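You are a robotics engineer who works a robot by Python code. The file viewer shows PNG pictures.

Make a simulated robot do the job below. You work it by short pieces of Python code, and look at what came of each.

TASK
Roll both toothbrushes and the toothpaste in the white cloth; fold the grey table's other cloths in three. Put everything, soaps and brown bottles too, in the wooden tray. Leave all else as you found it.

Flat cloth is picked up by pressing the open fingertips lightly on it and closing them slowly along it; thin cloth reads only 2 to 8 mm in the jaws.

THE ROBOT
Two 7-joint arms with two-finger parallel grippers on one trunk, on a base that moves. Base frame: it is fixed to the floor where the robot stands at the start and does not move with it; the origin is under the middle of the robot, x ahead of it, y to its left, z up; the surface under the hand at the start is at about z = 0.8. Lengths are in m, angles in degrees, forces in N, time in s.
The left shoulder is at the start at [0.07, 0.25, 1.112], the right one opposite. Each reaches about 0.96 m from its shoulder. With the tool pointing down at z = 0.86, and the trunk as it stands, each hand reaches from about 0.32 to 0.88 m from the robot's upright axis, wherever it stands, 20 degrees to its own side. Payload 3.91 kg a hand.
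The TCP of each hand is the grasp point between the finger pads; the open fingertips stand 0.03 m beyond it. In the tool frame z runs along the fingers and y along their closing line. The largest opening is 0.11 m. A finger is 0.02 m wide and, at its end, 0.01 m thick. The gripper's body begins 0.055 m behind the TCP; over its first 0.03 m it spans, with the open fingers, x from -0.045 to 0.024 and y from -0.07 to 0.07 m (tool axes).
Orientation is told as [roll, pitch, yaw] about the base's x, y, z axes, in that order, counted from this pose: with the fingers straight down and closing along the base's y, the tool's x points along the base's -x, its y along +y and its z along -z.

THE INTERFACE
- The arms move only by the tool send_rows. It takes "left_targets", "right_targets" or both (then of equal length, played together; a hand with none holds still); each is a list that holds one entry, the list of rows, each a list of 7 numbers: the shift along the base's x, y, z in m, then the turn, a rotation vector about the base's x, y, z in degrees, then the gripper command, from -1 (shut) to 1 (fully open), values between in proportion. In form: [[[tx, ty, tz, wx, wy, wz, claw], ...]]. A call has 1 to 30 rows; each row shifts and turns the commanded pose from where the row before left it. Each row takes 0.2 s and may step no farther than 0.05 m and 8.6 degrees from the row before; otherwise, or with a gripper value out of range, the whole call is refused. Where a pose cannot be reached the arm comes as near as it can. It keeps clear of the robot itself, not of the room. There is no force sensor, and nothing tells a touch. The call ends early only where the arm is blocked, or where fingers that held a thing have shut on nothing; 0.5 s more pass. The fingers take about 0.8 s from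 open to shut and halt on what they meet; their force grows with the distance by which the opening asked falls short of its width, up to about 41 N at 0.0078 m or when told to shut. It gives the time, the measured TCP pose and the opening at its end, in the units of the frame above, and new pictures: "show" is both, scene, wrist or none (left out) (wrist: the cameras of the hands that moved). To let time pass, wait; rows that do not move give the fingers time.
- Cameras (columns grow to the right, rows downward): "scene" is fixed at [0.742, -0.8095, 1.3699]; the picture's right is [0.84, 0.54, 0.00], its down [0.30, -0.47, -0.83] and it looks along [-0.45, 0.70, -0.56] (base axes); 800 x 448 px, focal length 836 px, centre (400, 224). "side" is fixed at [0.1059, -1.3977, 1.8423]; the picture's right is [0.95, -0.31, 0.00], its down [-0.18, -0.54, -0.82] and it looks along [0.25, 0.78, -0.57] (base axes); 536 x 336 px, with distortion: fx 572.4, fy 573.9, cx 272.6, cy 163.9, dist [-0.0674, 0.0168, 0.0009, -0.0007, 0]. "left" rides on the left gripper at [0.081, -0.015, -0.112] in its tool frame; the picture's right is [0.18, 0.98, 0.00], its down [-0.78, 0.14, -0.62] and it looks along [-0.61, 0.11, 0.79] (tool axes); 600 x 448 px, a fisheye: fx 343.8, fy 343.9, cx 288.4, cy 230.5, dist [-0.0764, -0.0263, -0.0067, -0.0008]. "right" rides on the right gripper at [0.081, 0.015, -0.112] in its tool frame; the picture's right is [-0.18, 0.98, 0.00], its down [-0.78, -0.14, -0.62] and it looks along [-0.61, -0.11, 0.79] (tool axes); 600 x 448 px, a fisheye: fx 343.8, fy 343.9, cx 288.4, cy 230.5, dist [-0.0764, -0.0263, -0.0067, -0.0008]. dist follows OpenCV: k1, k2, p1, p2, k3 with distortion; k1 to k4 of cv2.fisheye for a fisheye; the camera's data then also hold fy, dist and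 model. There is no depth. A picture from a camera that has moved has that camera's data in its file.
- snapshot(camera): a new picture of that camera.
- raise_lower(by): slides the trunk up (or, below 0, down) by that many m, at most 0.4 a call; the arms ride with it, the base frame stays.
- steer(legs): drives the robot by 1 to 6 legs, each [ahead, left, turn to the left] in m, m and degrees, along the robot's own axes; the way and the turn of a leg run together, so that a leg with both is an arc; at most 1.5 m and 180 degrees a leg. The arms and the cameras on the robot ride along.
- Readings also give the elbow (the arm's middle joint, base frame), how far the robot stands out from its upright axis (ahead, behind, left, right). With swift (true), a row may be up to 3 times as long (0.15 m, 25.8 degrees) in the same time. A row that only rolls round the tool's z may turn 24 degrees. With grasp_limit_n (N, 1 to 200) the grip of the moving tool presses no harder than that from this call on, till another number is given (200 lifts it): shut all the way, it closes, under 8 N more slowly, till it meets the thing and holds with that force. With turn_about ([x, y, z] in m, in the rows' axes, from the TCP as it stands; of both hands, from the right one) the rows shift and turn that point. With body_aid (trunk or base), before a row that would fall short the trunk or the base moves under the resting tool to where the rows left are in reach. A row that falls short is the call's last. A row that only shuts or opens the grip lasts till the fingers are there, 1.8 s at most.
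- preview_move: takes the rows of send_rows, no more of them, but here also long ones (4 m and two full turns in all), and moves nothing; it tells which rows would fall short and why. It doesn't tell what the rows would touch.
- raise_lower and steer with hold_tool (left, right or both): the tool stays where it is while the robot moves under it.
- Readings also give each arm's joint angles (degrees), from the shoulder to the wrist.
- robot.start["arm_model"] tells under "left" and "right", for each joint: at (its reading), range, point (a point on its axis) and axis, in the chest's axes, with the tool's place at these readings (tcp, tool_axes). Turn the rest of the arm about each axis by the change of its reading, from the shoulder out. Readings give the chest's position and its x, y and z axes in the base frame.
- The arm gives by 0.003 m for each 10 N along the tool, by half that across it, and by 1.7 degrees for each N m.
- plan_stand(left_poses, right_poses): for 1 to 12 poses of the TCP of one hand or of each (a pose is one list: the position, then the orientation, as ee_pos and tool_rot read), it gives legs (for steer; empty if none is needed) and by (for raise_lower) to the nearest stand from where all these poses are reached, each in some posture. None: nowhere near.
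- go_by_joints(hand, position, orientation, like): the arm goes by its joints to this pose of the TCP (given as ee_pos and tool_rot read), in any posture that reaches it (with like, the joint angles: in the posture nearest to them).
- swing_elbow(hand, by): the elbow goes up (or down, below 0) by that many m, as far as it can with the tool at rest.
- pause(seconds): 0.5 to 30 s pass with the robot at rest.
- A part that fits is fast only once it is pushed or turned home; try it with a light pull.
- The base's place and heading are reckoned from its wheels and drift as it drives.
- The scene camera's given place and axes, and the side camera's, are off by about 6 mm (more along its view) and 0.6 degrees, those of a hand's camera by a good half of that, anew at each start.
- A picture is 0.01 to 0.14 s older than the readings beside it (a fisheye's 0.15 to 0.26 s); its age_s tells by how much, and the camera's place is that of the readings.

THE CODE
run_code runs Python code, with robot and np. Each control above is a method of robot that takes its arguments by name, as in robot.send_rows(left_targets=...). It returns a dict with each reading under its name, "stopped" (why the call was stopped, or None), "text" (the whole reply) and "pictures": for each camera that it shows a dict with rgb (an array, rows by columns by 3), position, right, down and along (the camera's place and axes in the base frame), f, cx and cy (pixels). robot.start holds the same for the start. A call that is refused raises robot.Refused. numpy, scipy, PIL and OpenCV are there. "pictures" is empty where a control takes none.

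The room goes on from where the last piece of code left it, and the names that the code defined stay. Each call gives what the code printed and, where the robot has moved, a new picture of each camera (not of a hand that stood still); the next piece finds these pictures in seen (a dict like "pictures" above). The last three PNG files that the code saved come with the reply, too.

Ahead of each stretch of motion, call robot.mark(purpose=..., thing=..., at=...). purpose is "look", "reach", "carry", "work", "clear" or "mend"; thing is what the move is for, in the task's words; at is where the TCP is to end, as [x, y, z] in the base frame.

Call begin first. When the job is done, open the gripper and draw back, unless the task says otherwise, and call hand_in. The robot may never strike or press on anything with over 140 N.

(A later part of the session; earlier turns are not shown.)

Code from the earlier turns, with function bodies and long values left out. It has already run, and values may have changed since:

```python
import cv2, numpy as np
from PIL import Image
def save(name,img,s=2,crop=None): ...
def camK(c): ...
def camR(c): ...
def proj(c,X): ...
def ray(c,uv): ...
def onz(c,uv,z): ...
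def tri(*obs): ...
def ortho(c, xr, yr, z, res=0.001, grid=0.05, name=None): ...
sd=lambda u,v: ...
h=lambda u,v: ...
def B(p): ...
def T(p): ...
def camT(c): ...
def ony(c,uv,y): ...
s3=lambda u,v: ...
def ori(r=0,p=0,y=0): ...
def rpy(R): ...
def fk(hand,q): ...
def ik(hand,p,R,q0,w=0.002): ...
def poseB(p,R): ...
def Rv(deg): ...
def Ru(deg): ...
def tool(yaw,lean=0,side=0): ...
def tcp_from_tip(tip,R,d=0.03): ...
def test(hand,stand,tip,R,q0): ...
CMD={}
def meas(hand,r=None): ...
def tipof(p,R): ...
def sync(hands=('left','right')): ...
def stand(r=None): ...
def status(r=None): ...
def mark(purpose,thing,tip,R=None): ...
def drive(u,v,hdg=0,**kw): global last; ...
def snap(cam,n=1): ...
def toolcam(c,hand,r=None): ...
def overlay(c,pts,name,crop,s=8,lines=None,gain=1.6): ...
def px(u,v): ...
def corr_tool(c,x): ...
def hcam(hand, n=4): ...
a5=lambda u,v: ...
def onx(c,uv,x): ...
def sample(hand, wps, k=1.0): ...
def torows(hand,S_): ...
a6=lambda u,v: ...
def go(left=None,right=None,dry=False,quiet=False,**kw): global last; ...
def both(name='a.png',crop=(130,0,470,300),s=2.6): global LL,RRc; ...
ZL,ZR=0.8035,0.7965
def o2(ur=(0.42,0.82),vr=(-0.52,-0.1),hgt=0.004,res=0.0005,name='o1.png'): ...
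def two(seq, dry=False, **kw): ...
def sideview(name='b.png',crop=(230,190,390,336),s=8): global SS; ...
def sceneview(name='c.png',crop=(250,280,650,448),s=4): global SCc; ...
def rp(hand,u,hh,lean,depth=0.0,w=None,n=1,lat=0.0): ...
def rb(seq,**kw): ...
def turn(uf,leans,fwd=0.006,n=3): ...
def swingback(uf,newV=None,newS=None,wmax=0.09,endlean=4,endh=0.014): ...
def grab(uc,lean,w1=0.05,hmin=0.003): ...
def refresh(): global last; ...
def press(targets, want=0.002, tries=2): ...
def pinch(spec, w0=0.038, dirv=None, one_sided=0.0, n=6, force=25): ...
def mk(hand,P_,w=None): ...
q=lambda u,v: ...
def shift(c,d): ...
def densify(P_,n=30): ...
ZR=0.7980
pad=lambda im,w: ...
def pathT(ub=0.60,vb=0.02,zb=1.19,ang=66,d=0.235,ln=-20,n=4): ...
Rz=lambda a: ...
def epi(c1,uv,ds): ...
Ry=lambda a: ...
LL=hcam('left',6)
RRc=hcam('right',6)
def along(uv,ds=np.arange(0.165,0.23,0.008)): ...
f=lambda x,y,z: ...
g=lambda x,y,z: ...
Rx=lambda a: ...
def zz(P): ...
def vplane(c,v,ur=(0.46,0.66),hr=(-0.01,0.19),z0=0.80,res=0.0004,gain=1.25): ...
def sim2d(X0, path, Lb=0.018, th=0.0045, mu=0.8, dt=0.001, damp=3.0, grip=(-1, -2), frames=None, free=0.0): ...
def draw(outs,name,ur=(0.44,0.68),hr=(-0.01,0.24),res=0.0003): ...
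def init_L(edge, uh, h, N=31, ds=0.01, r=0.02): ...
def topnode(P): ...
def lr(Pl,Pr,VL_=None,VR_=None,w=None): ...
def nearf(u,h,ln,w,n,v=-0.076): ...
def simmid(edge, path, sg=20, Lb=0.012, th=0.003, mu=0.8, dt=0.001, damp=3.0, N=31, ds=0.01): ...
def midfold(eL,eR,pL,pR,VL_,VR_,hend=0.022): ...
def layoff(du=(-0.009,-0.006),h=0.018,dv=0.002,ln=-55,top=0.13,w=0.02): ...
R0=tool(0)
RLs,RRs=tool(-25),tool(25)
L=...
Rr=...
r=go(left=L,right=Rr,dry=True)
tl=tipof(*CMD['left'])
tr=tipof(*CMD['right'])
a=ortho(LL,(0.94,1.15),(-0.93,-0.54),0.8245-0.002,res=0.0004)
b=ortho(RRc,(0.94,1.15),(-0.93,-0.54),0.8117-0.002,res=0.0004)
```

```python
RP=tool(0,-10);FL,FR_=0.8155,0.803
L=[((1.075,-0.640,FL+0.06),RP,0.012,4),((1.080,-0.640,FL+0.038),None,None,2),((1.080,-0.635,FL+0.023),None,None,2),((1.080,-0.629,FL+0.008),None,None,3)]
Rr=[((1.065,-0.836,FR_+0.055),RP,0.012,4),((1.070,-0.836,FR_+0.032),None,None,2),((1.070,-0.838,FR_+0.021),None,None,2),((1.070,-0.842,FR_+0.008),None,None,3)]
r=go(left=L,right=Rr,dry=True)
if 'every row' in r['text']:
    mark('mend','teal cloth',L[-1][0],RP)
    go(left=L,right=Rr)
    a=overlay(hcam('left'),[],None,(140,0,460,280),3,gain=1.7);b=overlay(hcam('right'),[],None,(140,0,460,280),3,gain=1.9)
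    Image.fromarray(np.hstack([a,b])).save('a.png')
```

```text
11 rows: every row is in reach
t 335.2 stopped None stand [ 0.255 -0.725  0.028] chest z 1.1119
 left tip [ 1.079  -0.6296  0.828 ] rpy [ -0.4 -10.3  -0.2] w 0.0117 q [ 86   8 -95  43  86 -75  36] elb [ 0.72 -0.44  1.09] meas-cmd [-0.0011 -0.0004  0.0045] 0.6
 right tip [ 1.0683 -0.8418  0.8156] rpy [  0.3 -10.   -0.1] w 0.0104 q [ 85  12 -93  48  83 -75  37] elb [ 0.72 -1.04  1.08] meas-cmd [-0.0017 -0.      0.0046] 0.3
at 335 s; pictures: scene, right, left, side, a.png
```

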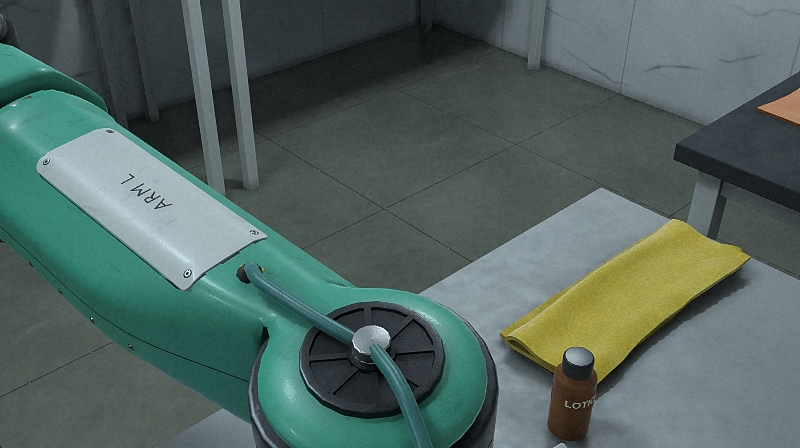

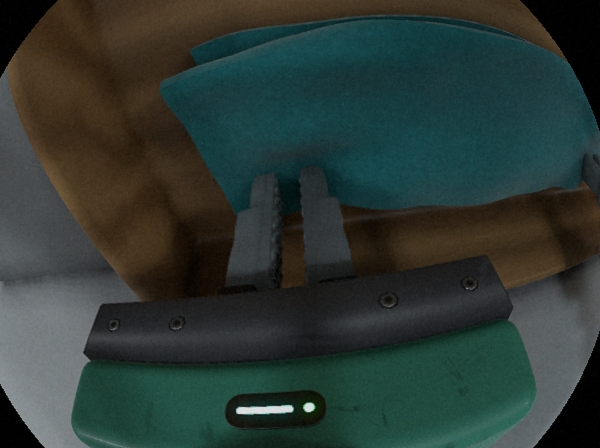

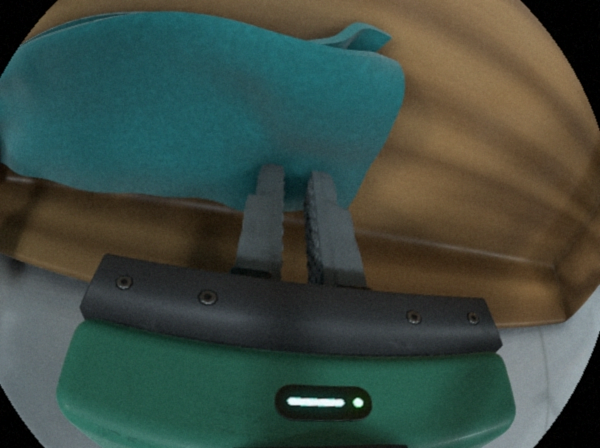

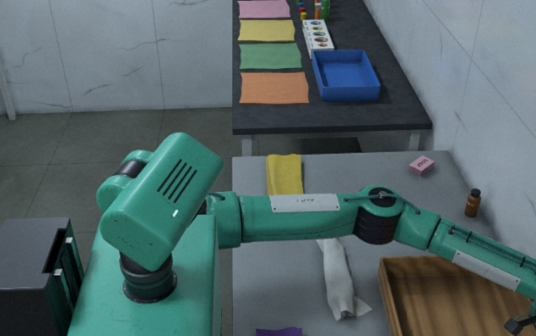

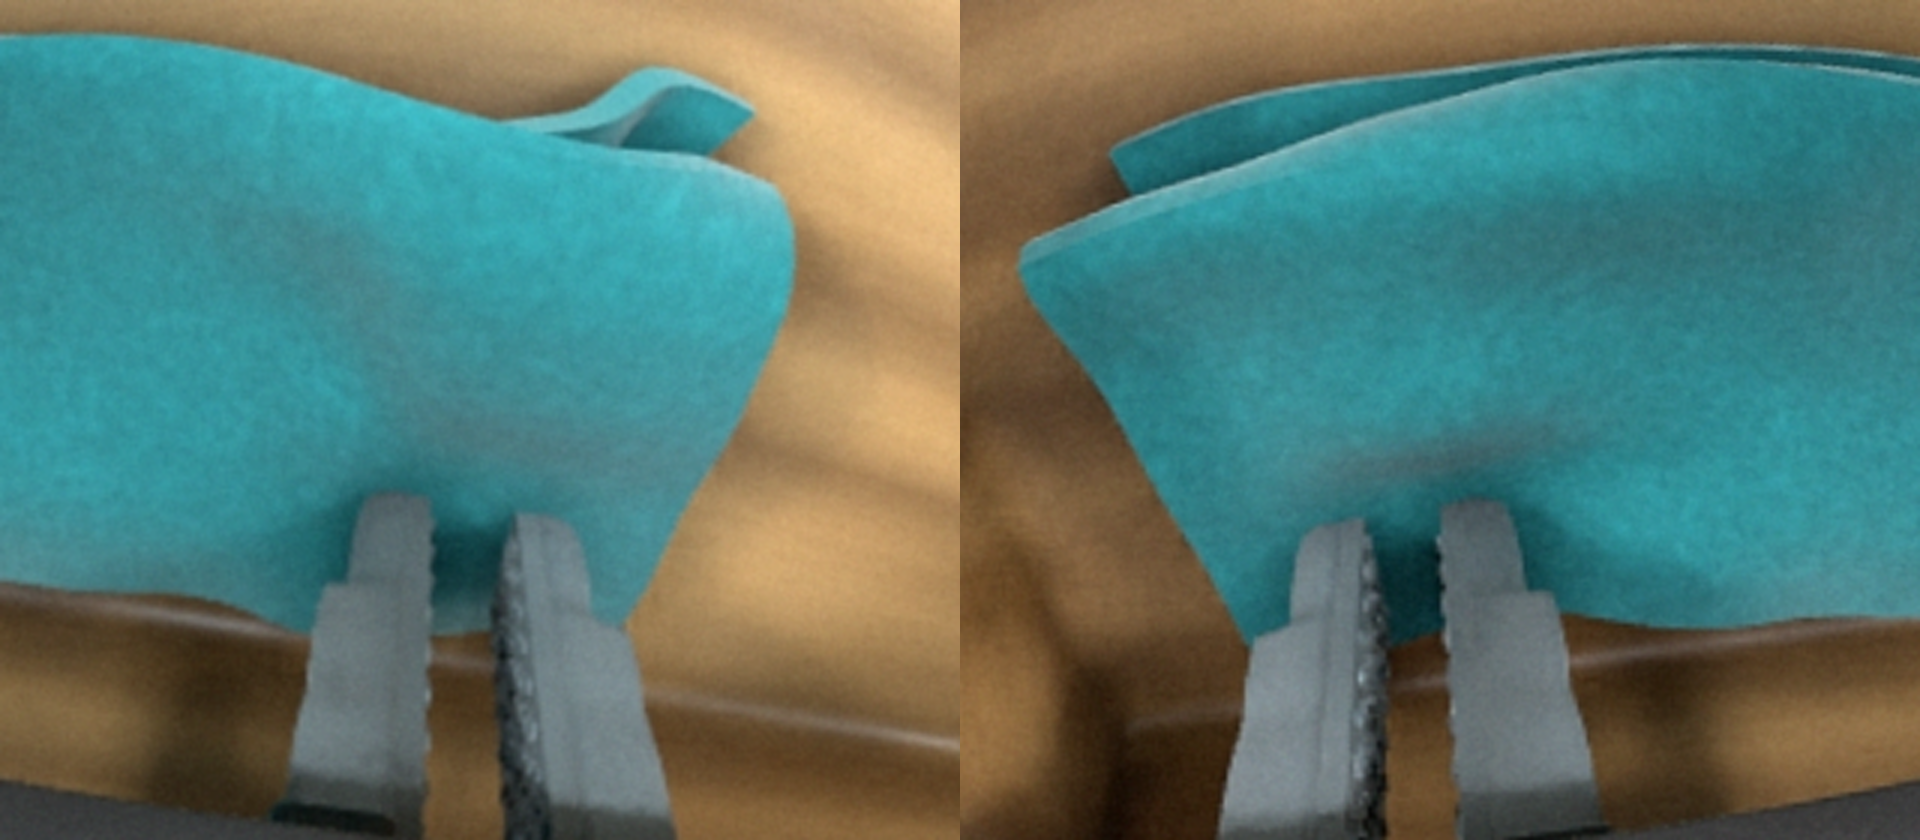

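```python
mark('clear','teal cloth',(1.01,-0.63,0.93),R0)
go(left=[((1.076,-0.629,FL+0.04),None,None,2),((1.02,-0.625,0.935),tool(0,-5),0.05,4)],
   right=[((1.066,-0.842,FR_+0.04),None,None,2),((1.012,-0.835,0.925),tool(0,-5),0.05,4)])
both('a.png',crop=(0,0,600,330),s=1.6)
a=ortho(LL,(0.94,1.15),(-0.93,-0.54),FL+0.01,res=0.0004);b=ortho(RRc,(0.94,1.15),(-0.93,-0.54),FR_+0.01,res=0.0004)
Image.fromarray(np.clip(np.hstack([a,b])*1.5,0,255).astype(np.uint8)).save('o1.png')
```

```text
t 336.9 stopped None stand [ 0.255 -0.725  0.028] chest z 1.1064
 left tip [ 1.0192 -0.6252  0.9364] rpy [ 0.2 -5.2  0. ] w 0.0499 q [ 96  16 -93  60  92 -88  44] elb [ 0.71 -0.38  1.15] meas-cmd [-0.0009 -0.0003  0.0014] 0.3
 right tip [ 1.0119 -0.8351  0.9251] rpy [ 0.  -5.1 -0.1] w 0.0499 q [ 94  18 -90  63  89 -89  45] elb [ 0.71 -1.08  1.13] meas-cmd [-0.0001 -0.0001  0.0001] 0.1
at 337 s; pictures: scene, right, left, side, a.png, o1.png
```

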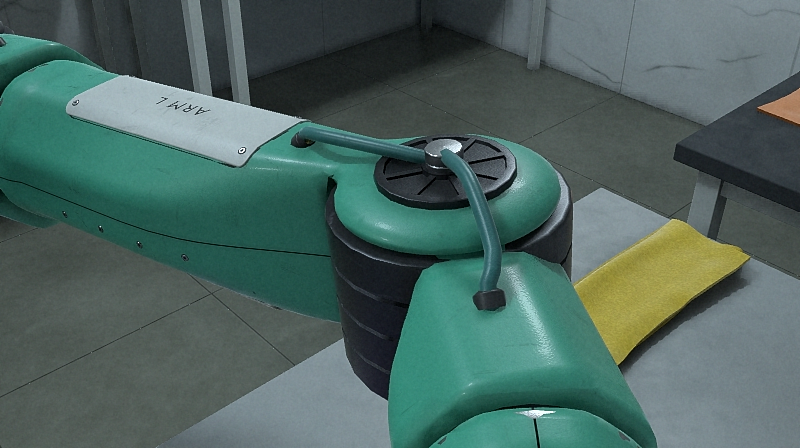

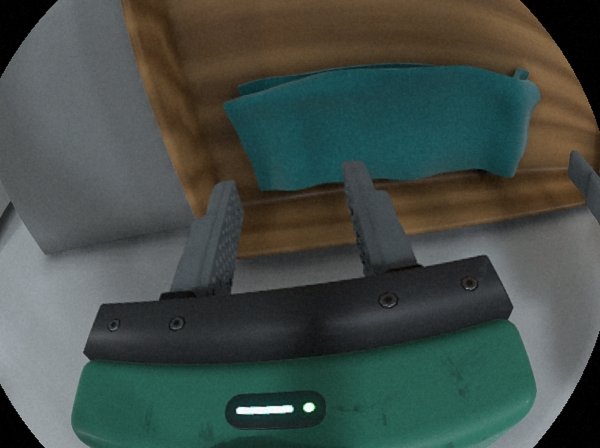

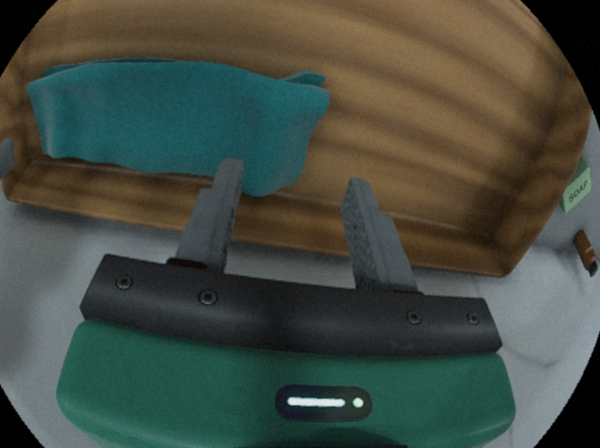

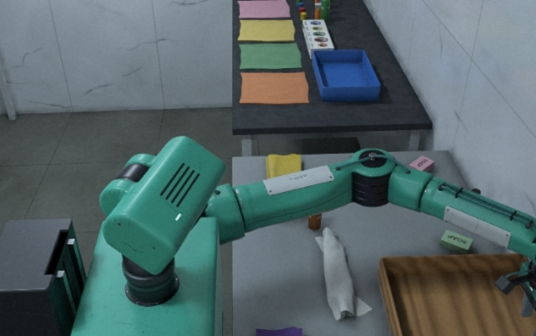

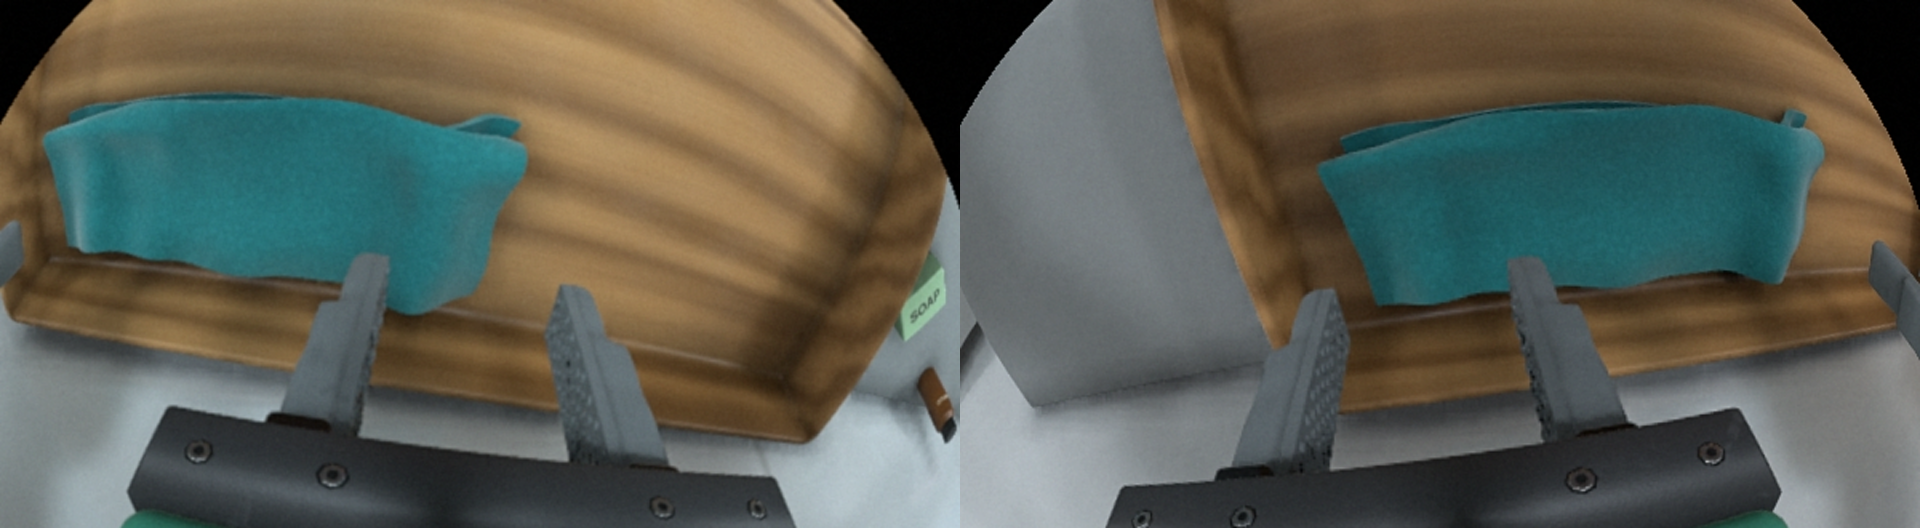

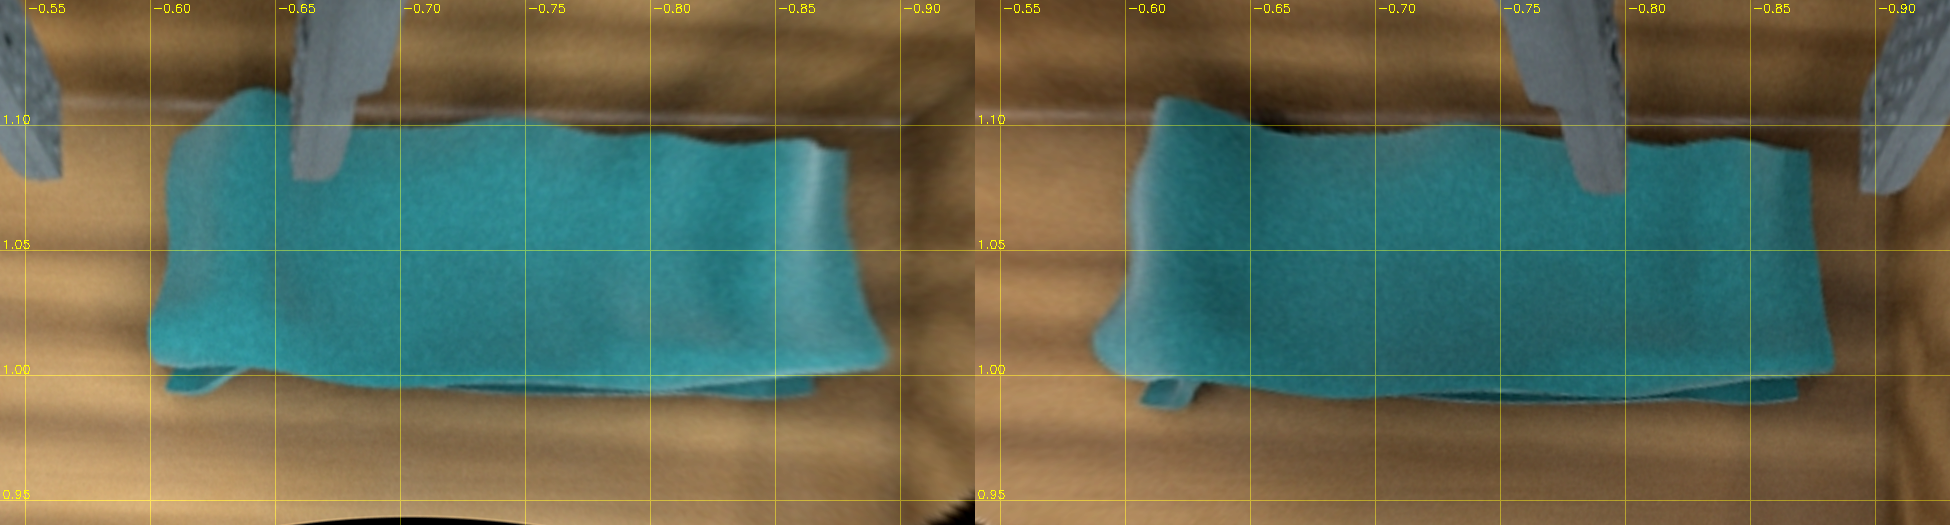

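```python
mark('reach','purple cloth',(0.52,-0.535,0.89),R0)
drive(0.135,-0.69)
L=[((0.72,-0.56,0.935),tool(0,-2),0.055,5),((0.52,-0.536,0.885),tool(0,0,-7),None,6)]
Rr=[((0.712,-0.77,0.928),tool(0,-2),0.055,5),((0.512,-0.738,0.88),R0,None,6)]
r=go(left=L+[((0.52,-0.536,0.81),None,None,3)],right=Rr+[((0.512,-0.738,0.805),None,None,3)],dry=True)
if 'every row' in r['text']:
    go(left=L,right=Rr)
    both('a.png',crop=(60,0,540,330),s=2)
    a=ortho(LL,(0.44,0.60),(-0.60,-0.46),ZL+0.006,res=0.0002,grid=0.02);b=ortho(RRc,(0.44,0.60),(-0.82,-0.68),ZR+0.012,res=0.0002,grid=0.02)
    Image.fromarray(np.clip(np.hstack([a,b])*1.4,0,255).astype(np.uint8)).save('o1.png')
```

```text
t 338.8 stopped None stand [ 0.137 -0.686 -0.172] chest z 1.1064
 left tip [ 0.9003 -0.5897  0.9358] rpy [ 0.1 -5.2  0. ] w 0.0499 q [ 96  16 -93  60  92 -88  44] elb [ 0.59 -0.35  1.14] meas-cmd [0. 0. 0.] 0.0
 right tip [ 0.8928 -0.7997  0.9247] rpy [-0.  -5.1 -0.2] w 0.0499 q [ 94  18 -90  63  89 -89  45] elb [ 0.59 -1.05  1.13] meas-cmd [0. 0. 0.] 0.0
14 rows: every row is in reach
t 342.0 stopped None stand [ 0.137 -0.686 -0.172] chest z 1.1056
 left tip [ 0.5198 -0.5367  0.8846] rpy [-6.8  0.2  0. ] w 0.0559 q [ 92  50 -92 137  91 -82  87] elb [ 0.48 -0.14  1.11] meas-cmd [-0.0001 -0.0008 -0.0004] 0.3
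 right tip [ 0.5115 -0.7376  0.8806] rpy [ 0.  -0.2 -0.1] w 0.0559 q [ 91  27 -92 130  90 -89 103] elb [ 0.57 -1.1   1.11] meas-cmd [-0.0006  0.0004  0.0006] 0.2
at 342 s; pictures: scene, right, left, side, a.png, o1.png
```

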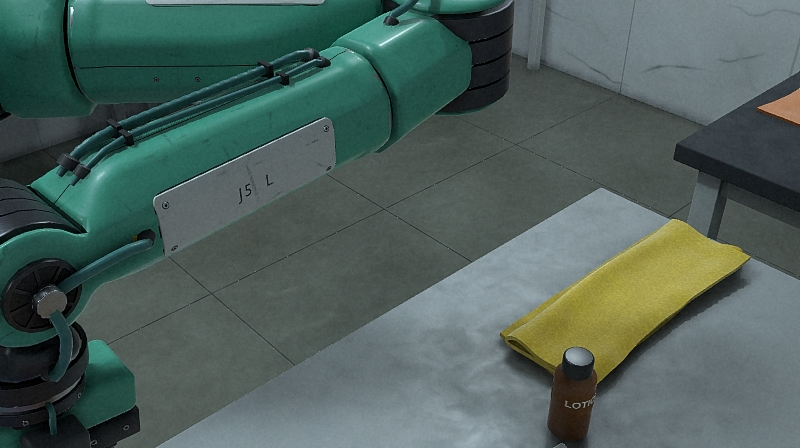

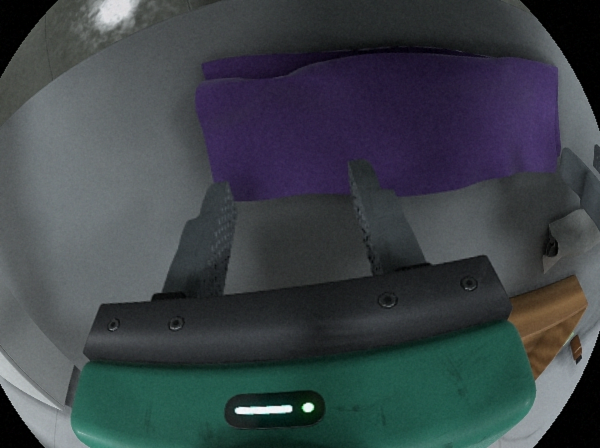

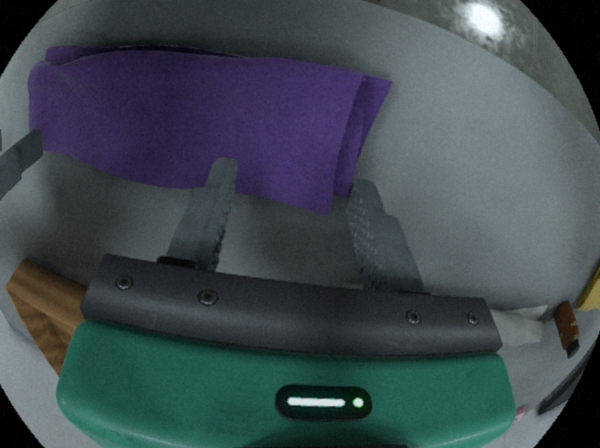

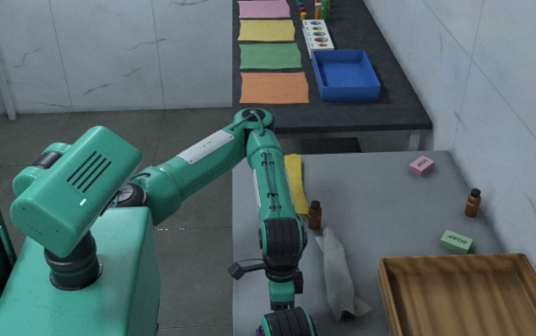

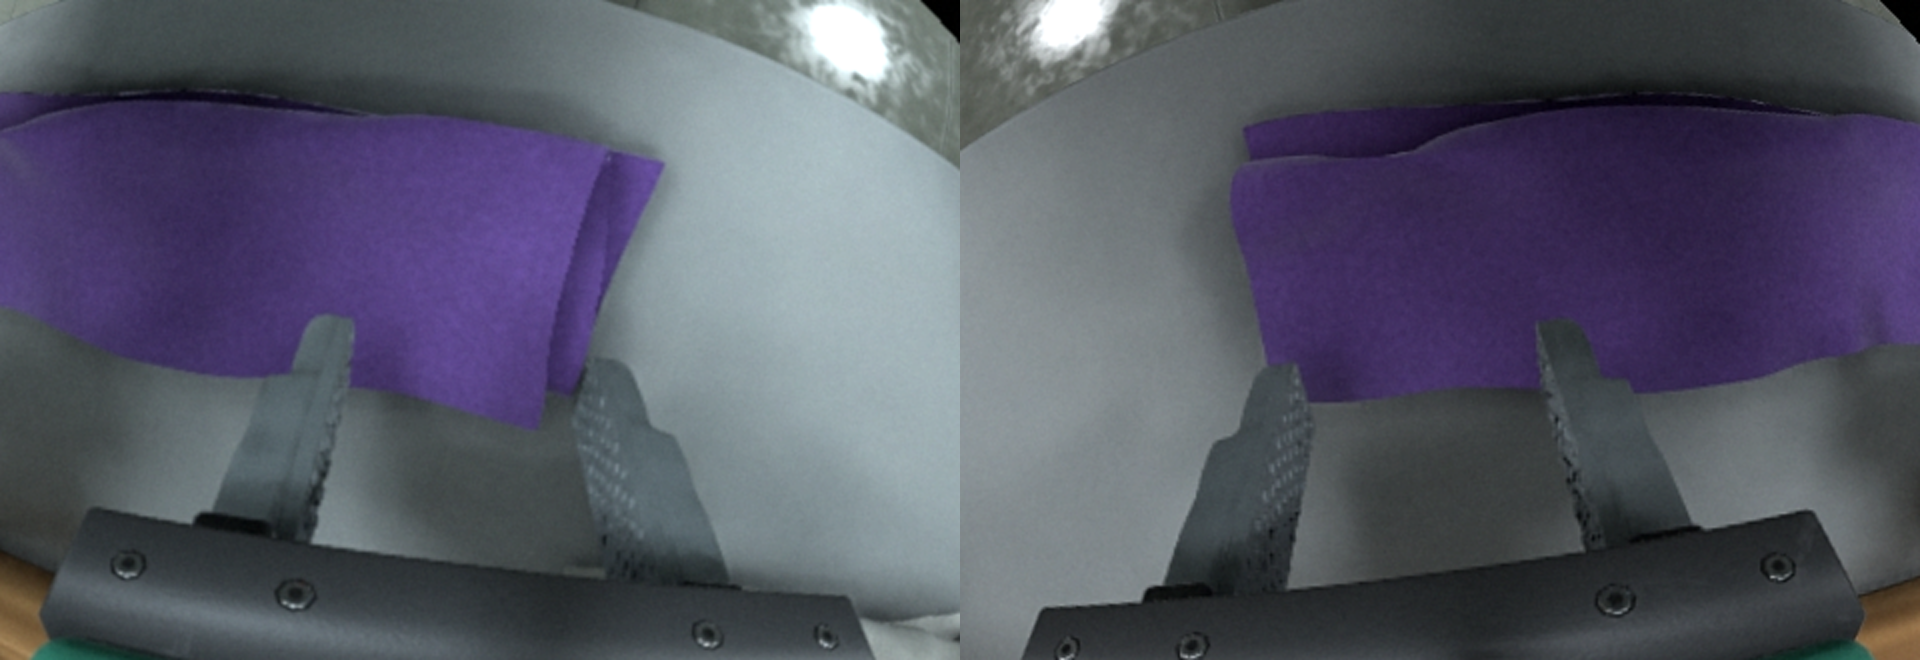

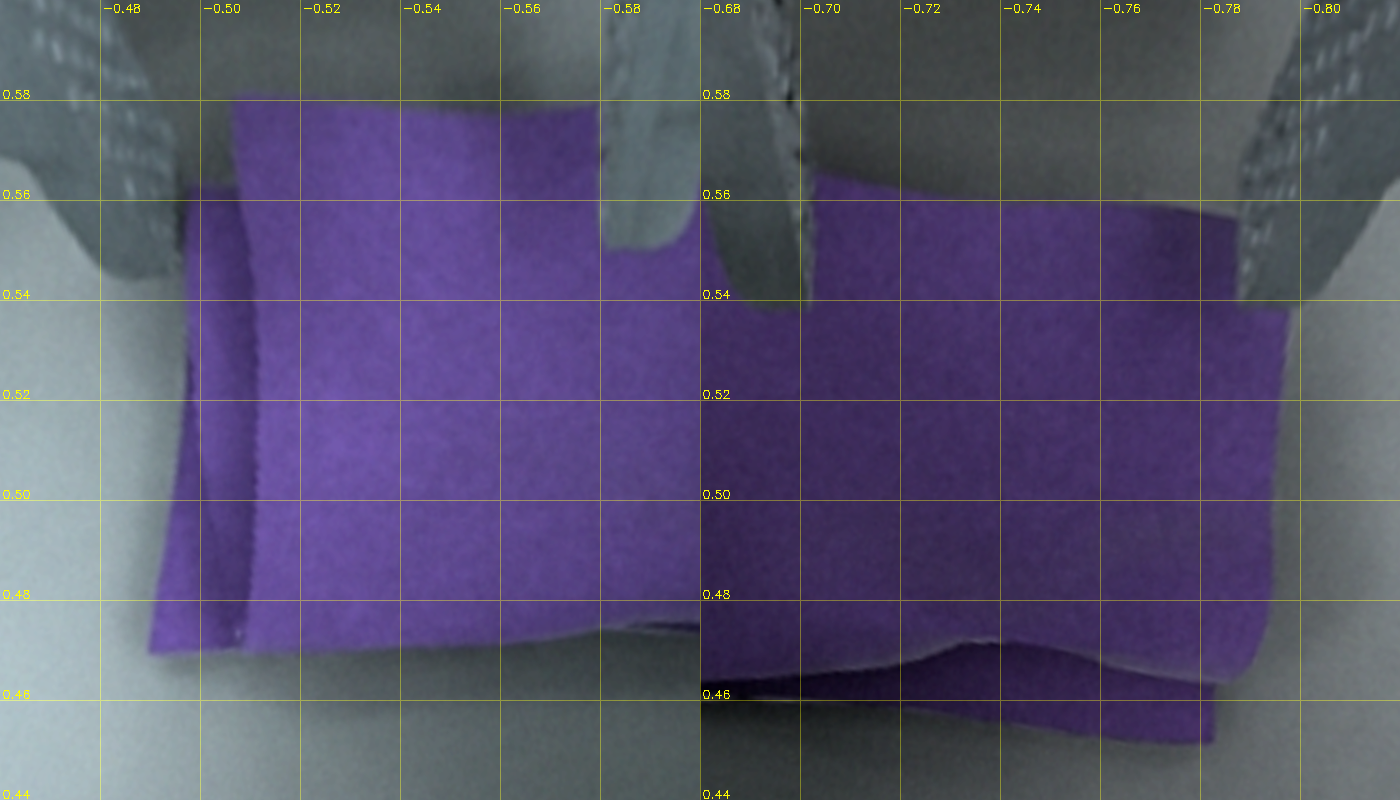

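```python
import inspect
status()
both('b.png',None,1) if False else None
sideview('sv.png',(0,0,536,336),2)
sceneview('sc.png',(0,0,800,448),1.5)
```

```text
t 342.0 stopped None stand [ 0.137 -0.686 -0.172] chest z 1.1056
 left tip [ 0.5198 -0.5367  0.8846] rpy [-6.8  0.2  0. ] w 0.0559 q [ 92  50 -92 137  91 -82  87] elb [ 0.48 -0.14  1.11] meas-cmd [-0.0001 -0.0008 -0.0004] 0.3
 right tip [ 0.5115 -0.7376  0.8806] rpy [ 0.  -0.2 -0.1] w 0.0559 q [ 91  27 -92 130  90 -89 103] elb [ 0.57 -1.1   1.11] meas-cmd [-0.0006  0.0004  0.0006] 0.2
at 342 s; pictures: sv.png, sc.png
```

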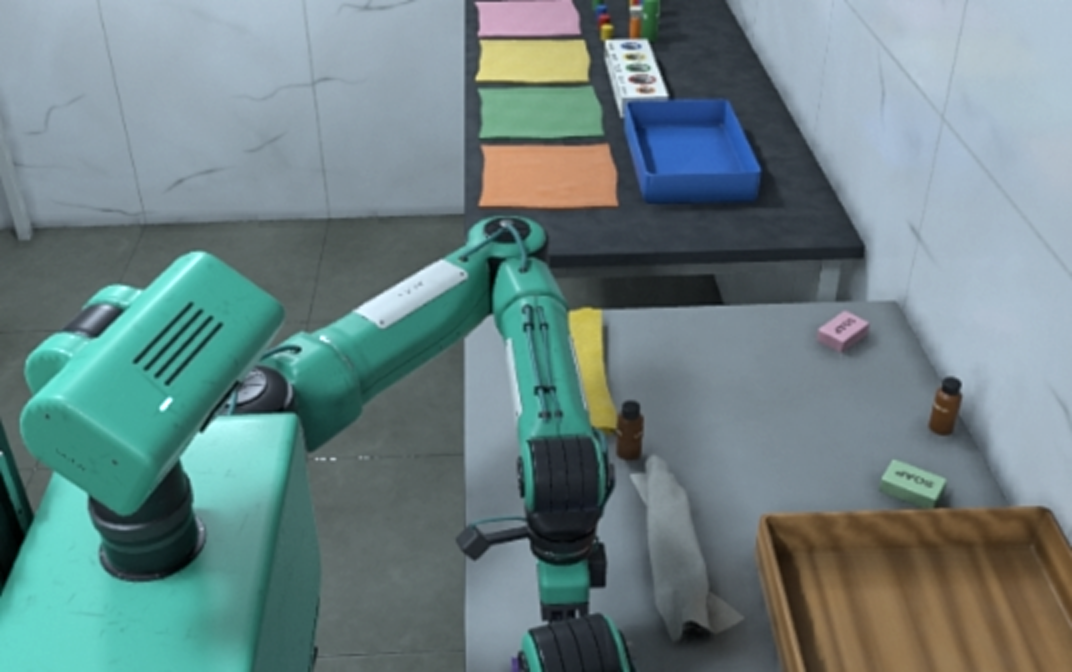

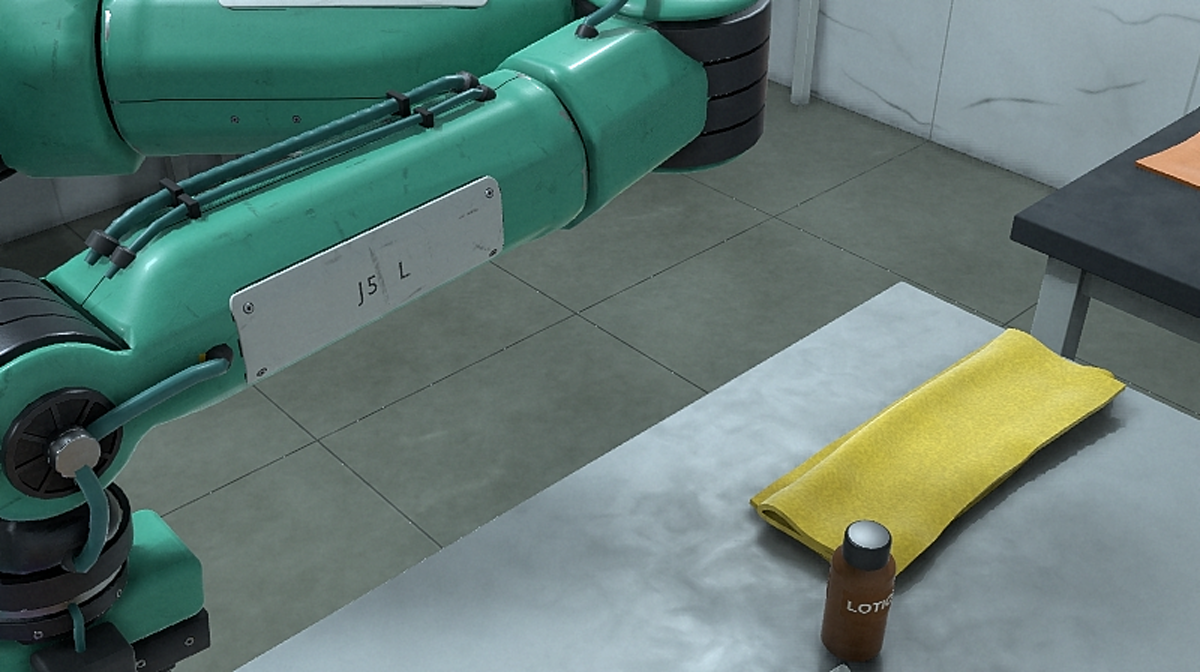

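```python
both('a.png',(0,0,600,448),1.5)
o2((0.40,0.66),(-0.85,-0.44),0.009,0.0005,'o1.png')
```

```text
at 342 s; pictures: a.png, o1.png
```

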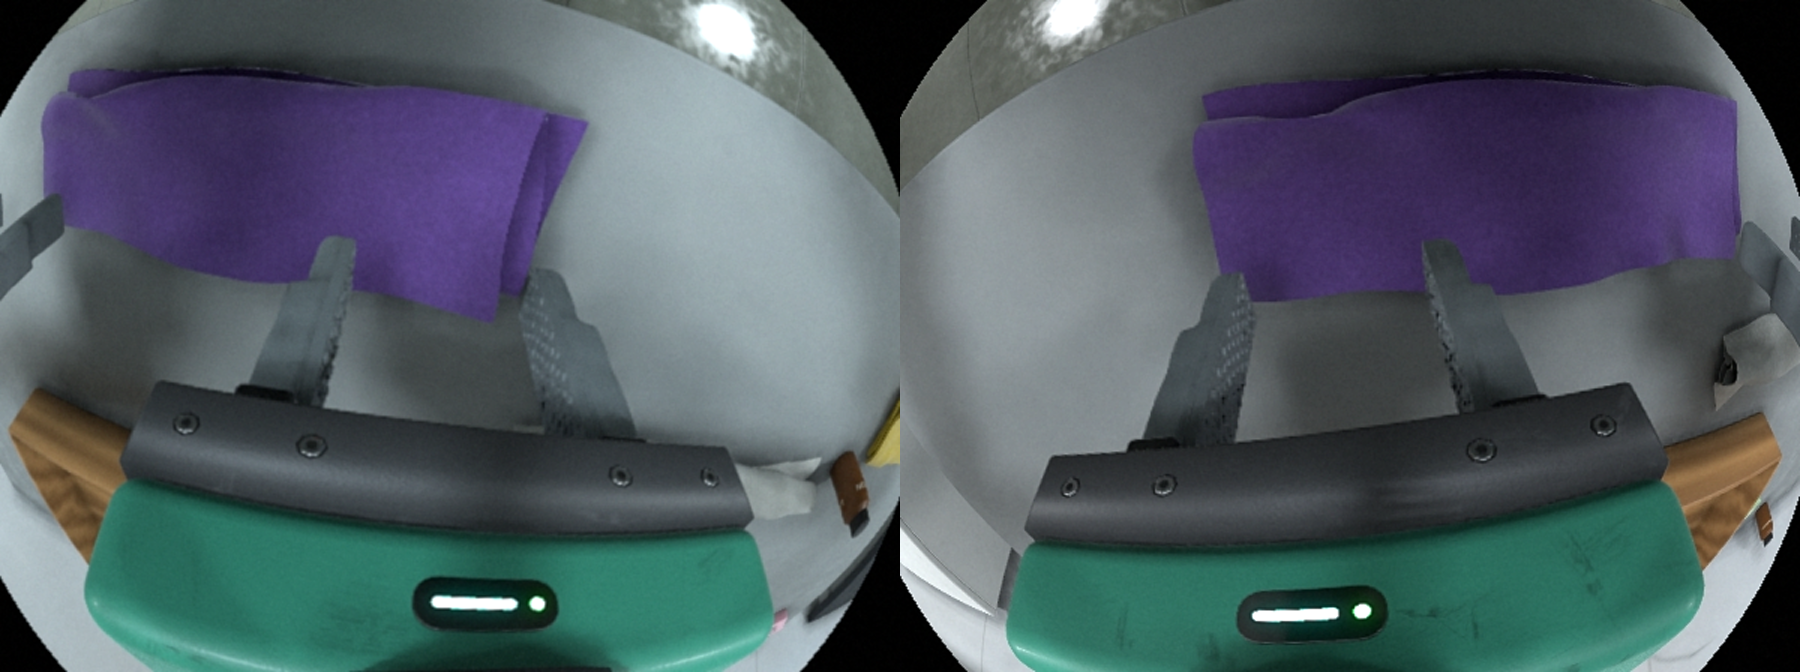

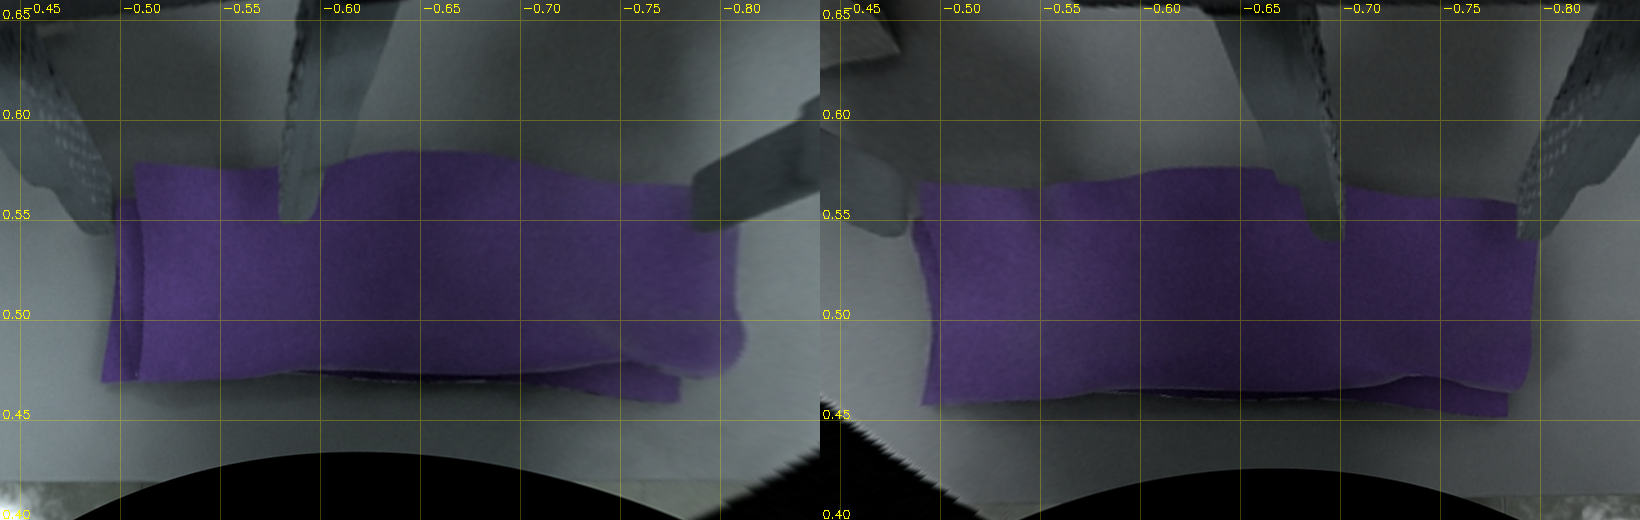

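```python
Rl=tool(0,0,-3.3)
mark('reach','purple cloth',(0.517,-0.537,0.8083),Rl)
go(left=[((0.517,-0.537,0.825),Rl,0.056,4),((0.517,-0.537,0.8085),None,None,3)],right=[((0.510,-0.720,0.835),R0,0.056,7)])
both('a.png',(100,0,500,300),2.2)
```

```text
t 343.8 stopped None stand [ 0.137 -0.686 -0.172] chest z 1.107
 left tip [ 0.5161 -0.5373  0.8119] rpy [-3.1  0.2  0. ] w 0.0559 q [  85   47 -100  136   78  -80   90] elb [ 0.49 -0.16  1.08] meas-cmd [-0.0008 -0.0004  0.0034] 0.3
 right tip [ 0.5093 -0.7203  0.8358] rpy [ 0.  -0.3 -0.1] w 0.0559 q [ 86  24 -96 128  83 -87 104] elb [ 0.58 -1.08  1.08] meas-cmd [-0.0008 -0.0003  0.0008] 0.3
at 344 s; pictures: scene, right, left, side, a.png
```

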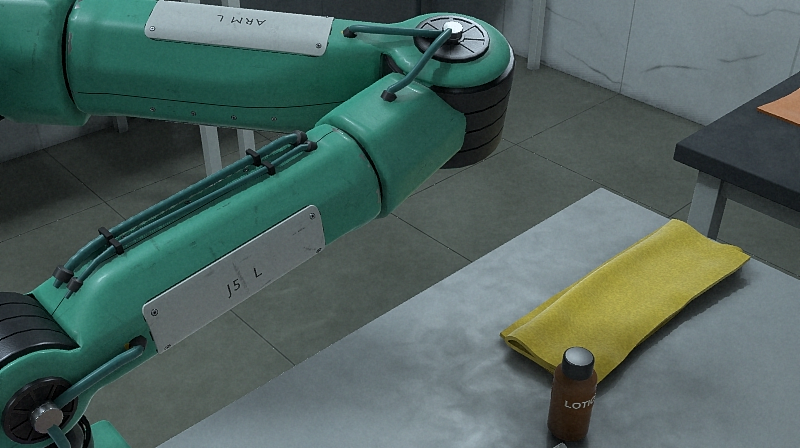

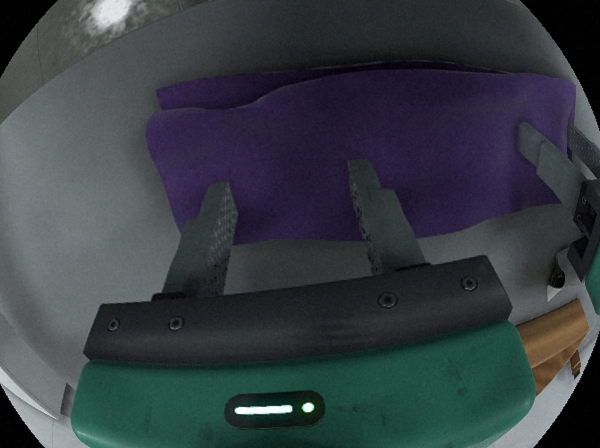

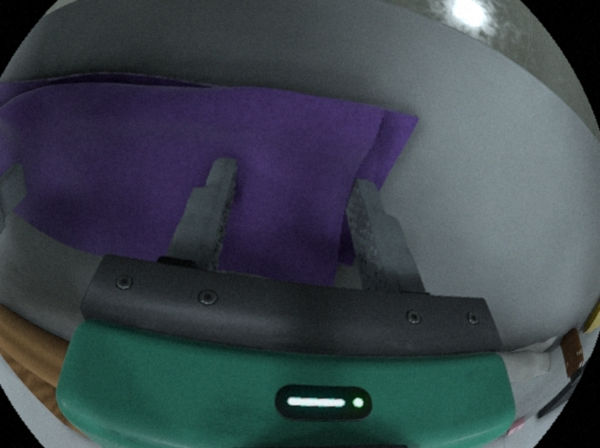

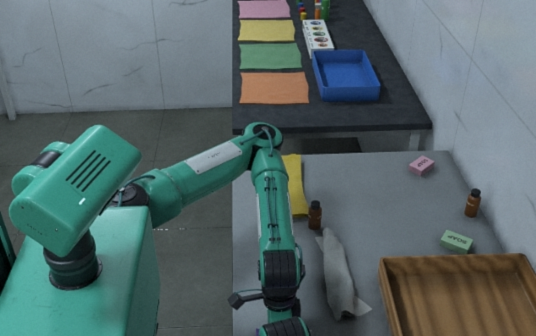

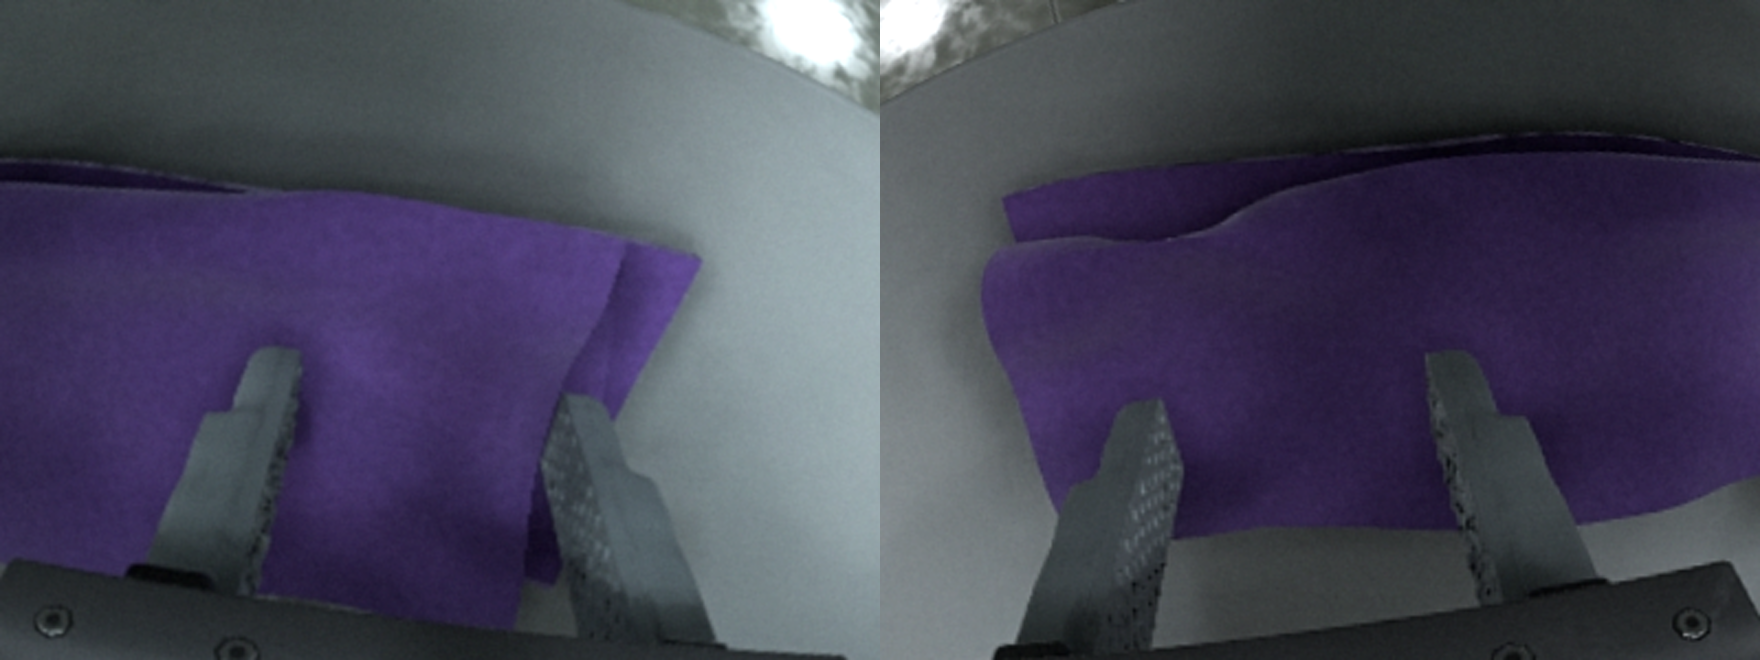

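```python
go(left=[((0.517,-0.537,0.8085),None,0.02,6),(None,None,0.0,2)],grasp_limit_n=25)
both('a.png',(100,0,500,300),2.2)
o2((0.42,0.62),(-0.85,-0.44),0.009,0.0005,'o1.png')
```

```text
t 346.4 stopped None stand [ 0.137 -0.686 -0.172] chest z 1.1068
 left tip [ 0.5167 -0.5373  0.8116] rpy [-3.2 -0.1 -0.2] w 0.0125 q [  85   47 -100  136   78  -80   89] elb [ 0.49 -0.16  1.08] meas-cmd [-0.0004 -0.0003  0.0031] 0.2
 right tip [ 0.5094 -0.7203  0.8359] rpy [ 0.  -0.2 -0.1] w 0.0559 q [ 86  24 -96 128  83 -87 104] elb [ 0.58 -1.08  1.08] meas-cmd [-0.0007 -0.0003  0.0009] 0.2
at 346 s; pictures: scene, left, side, a.png, o1.png
```

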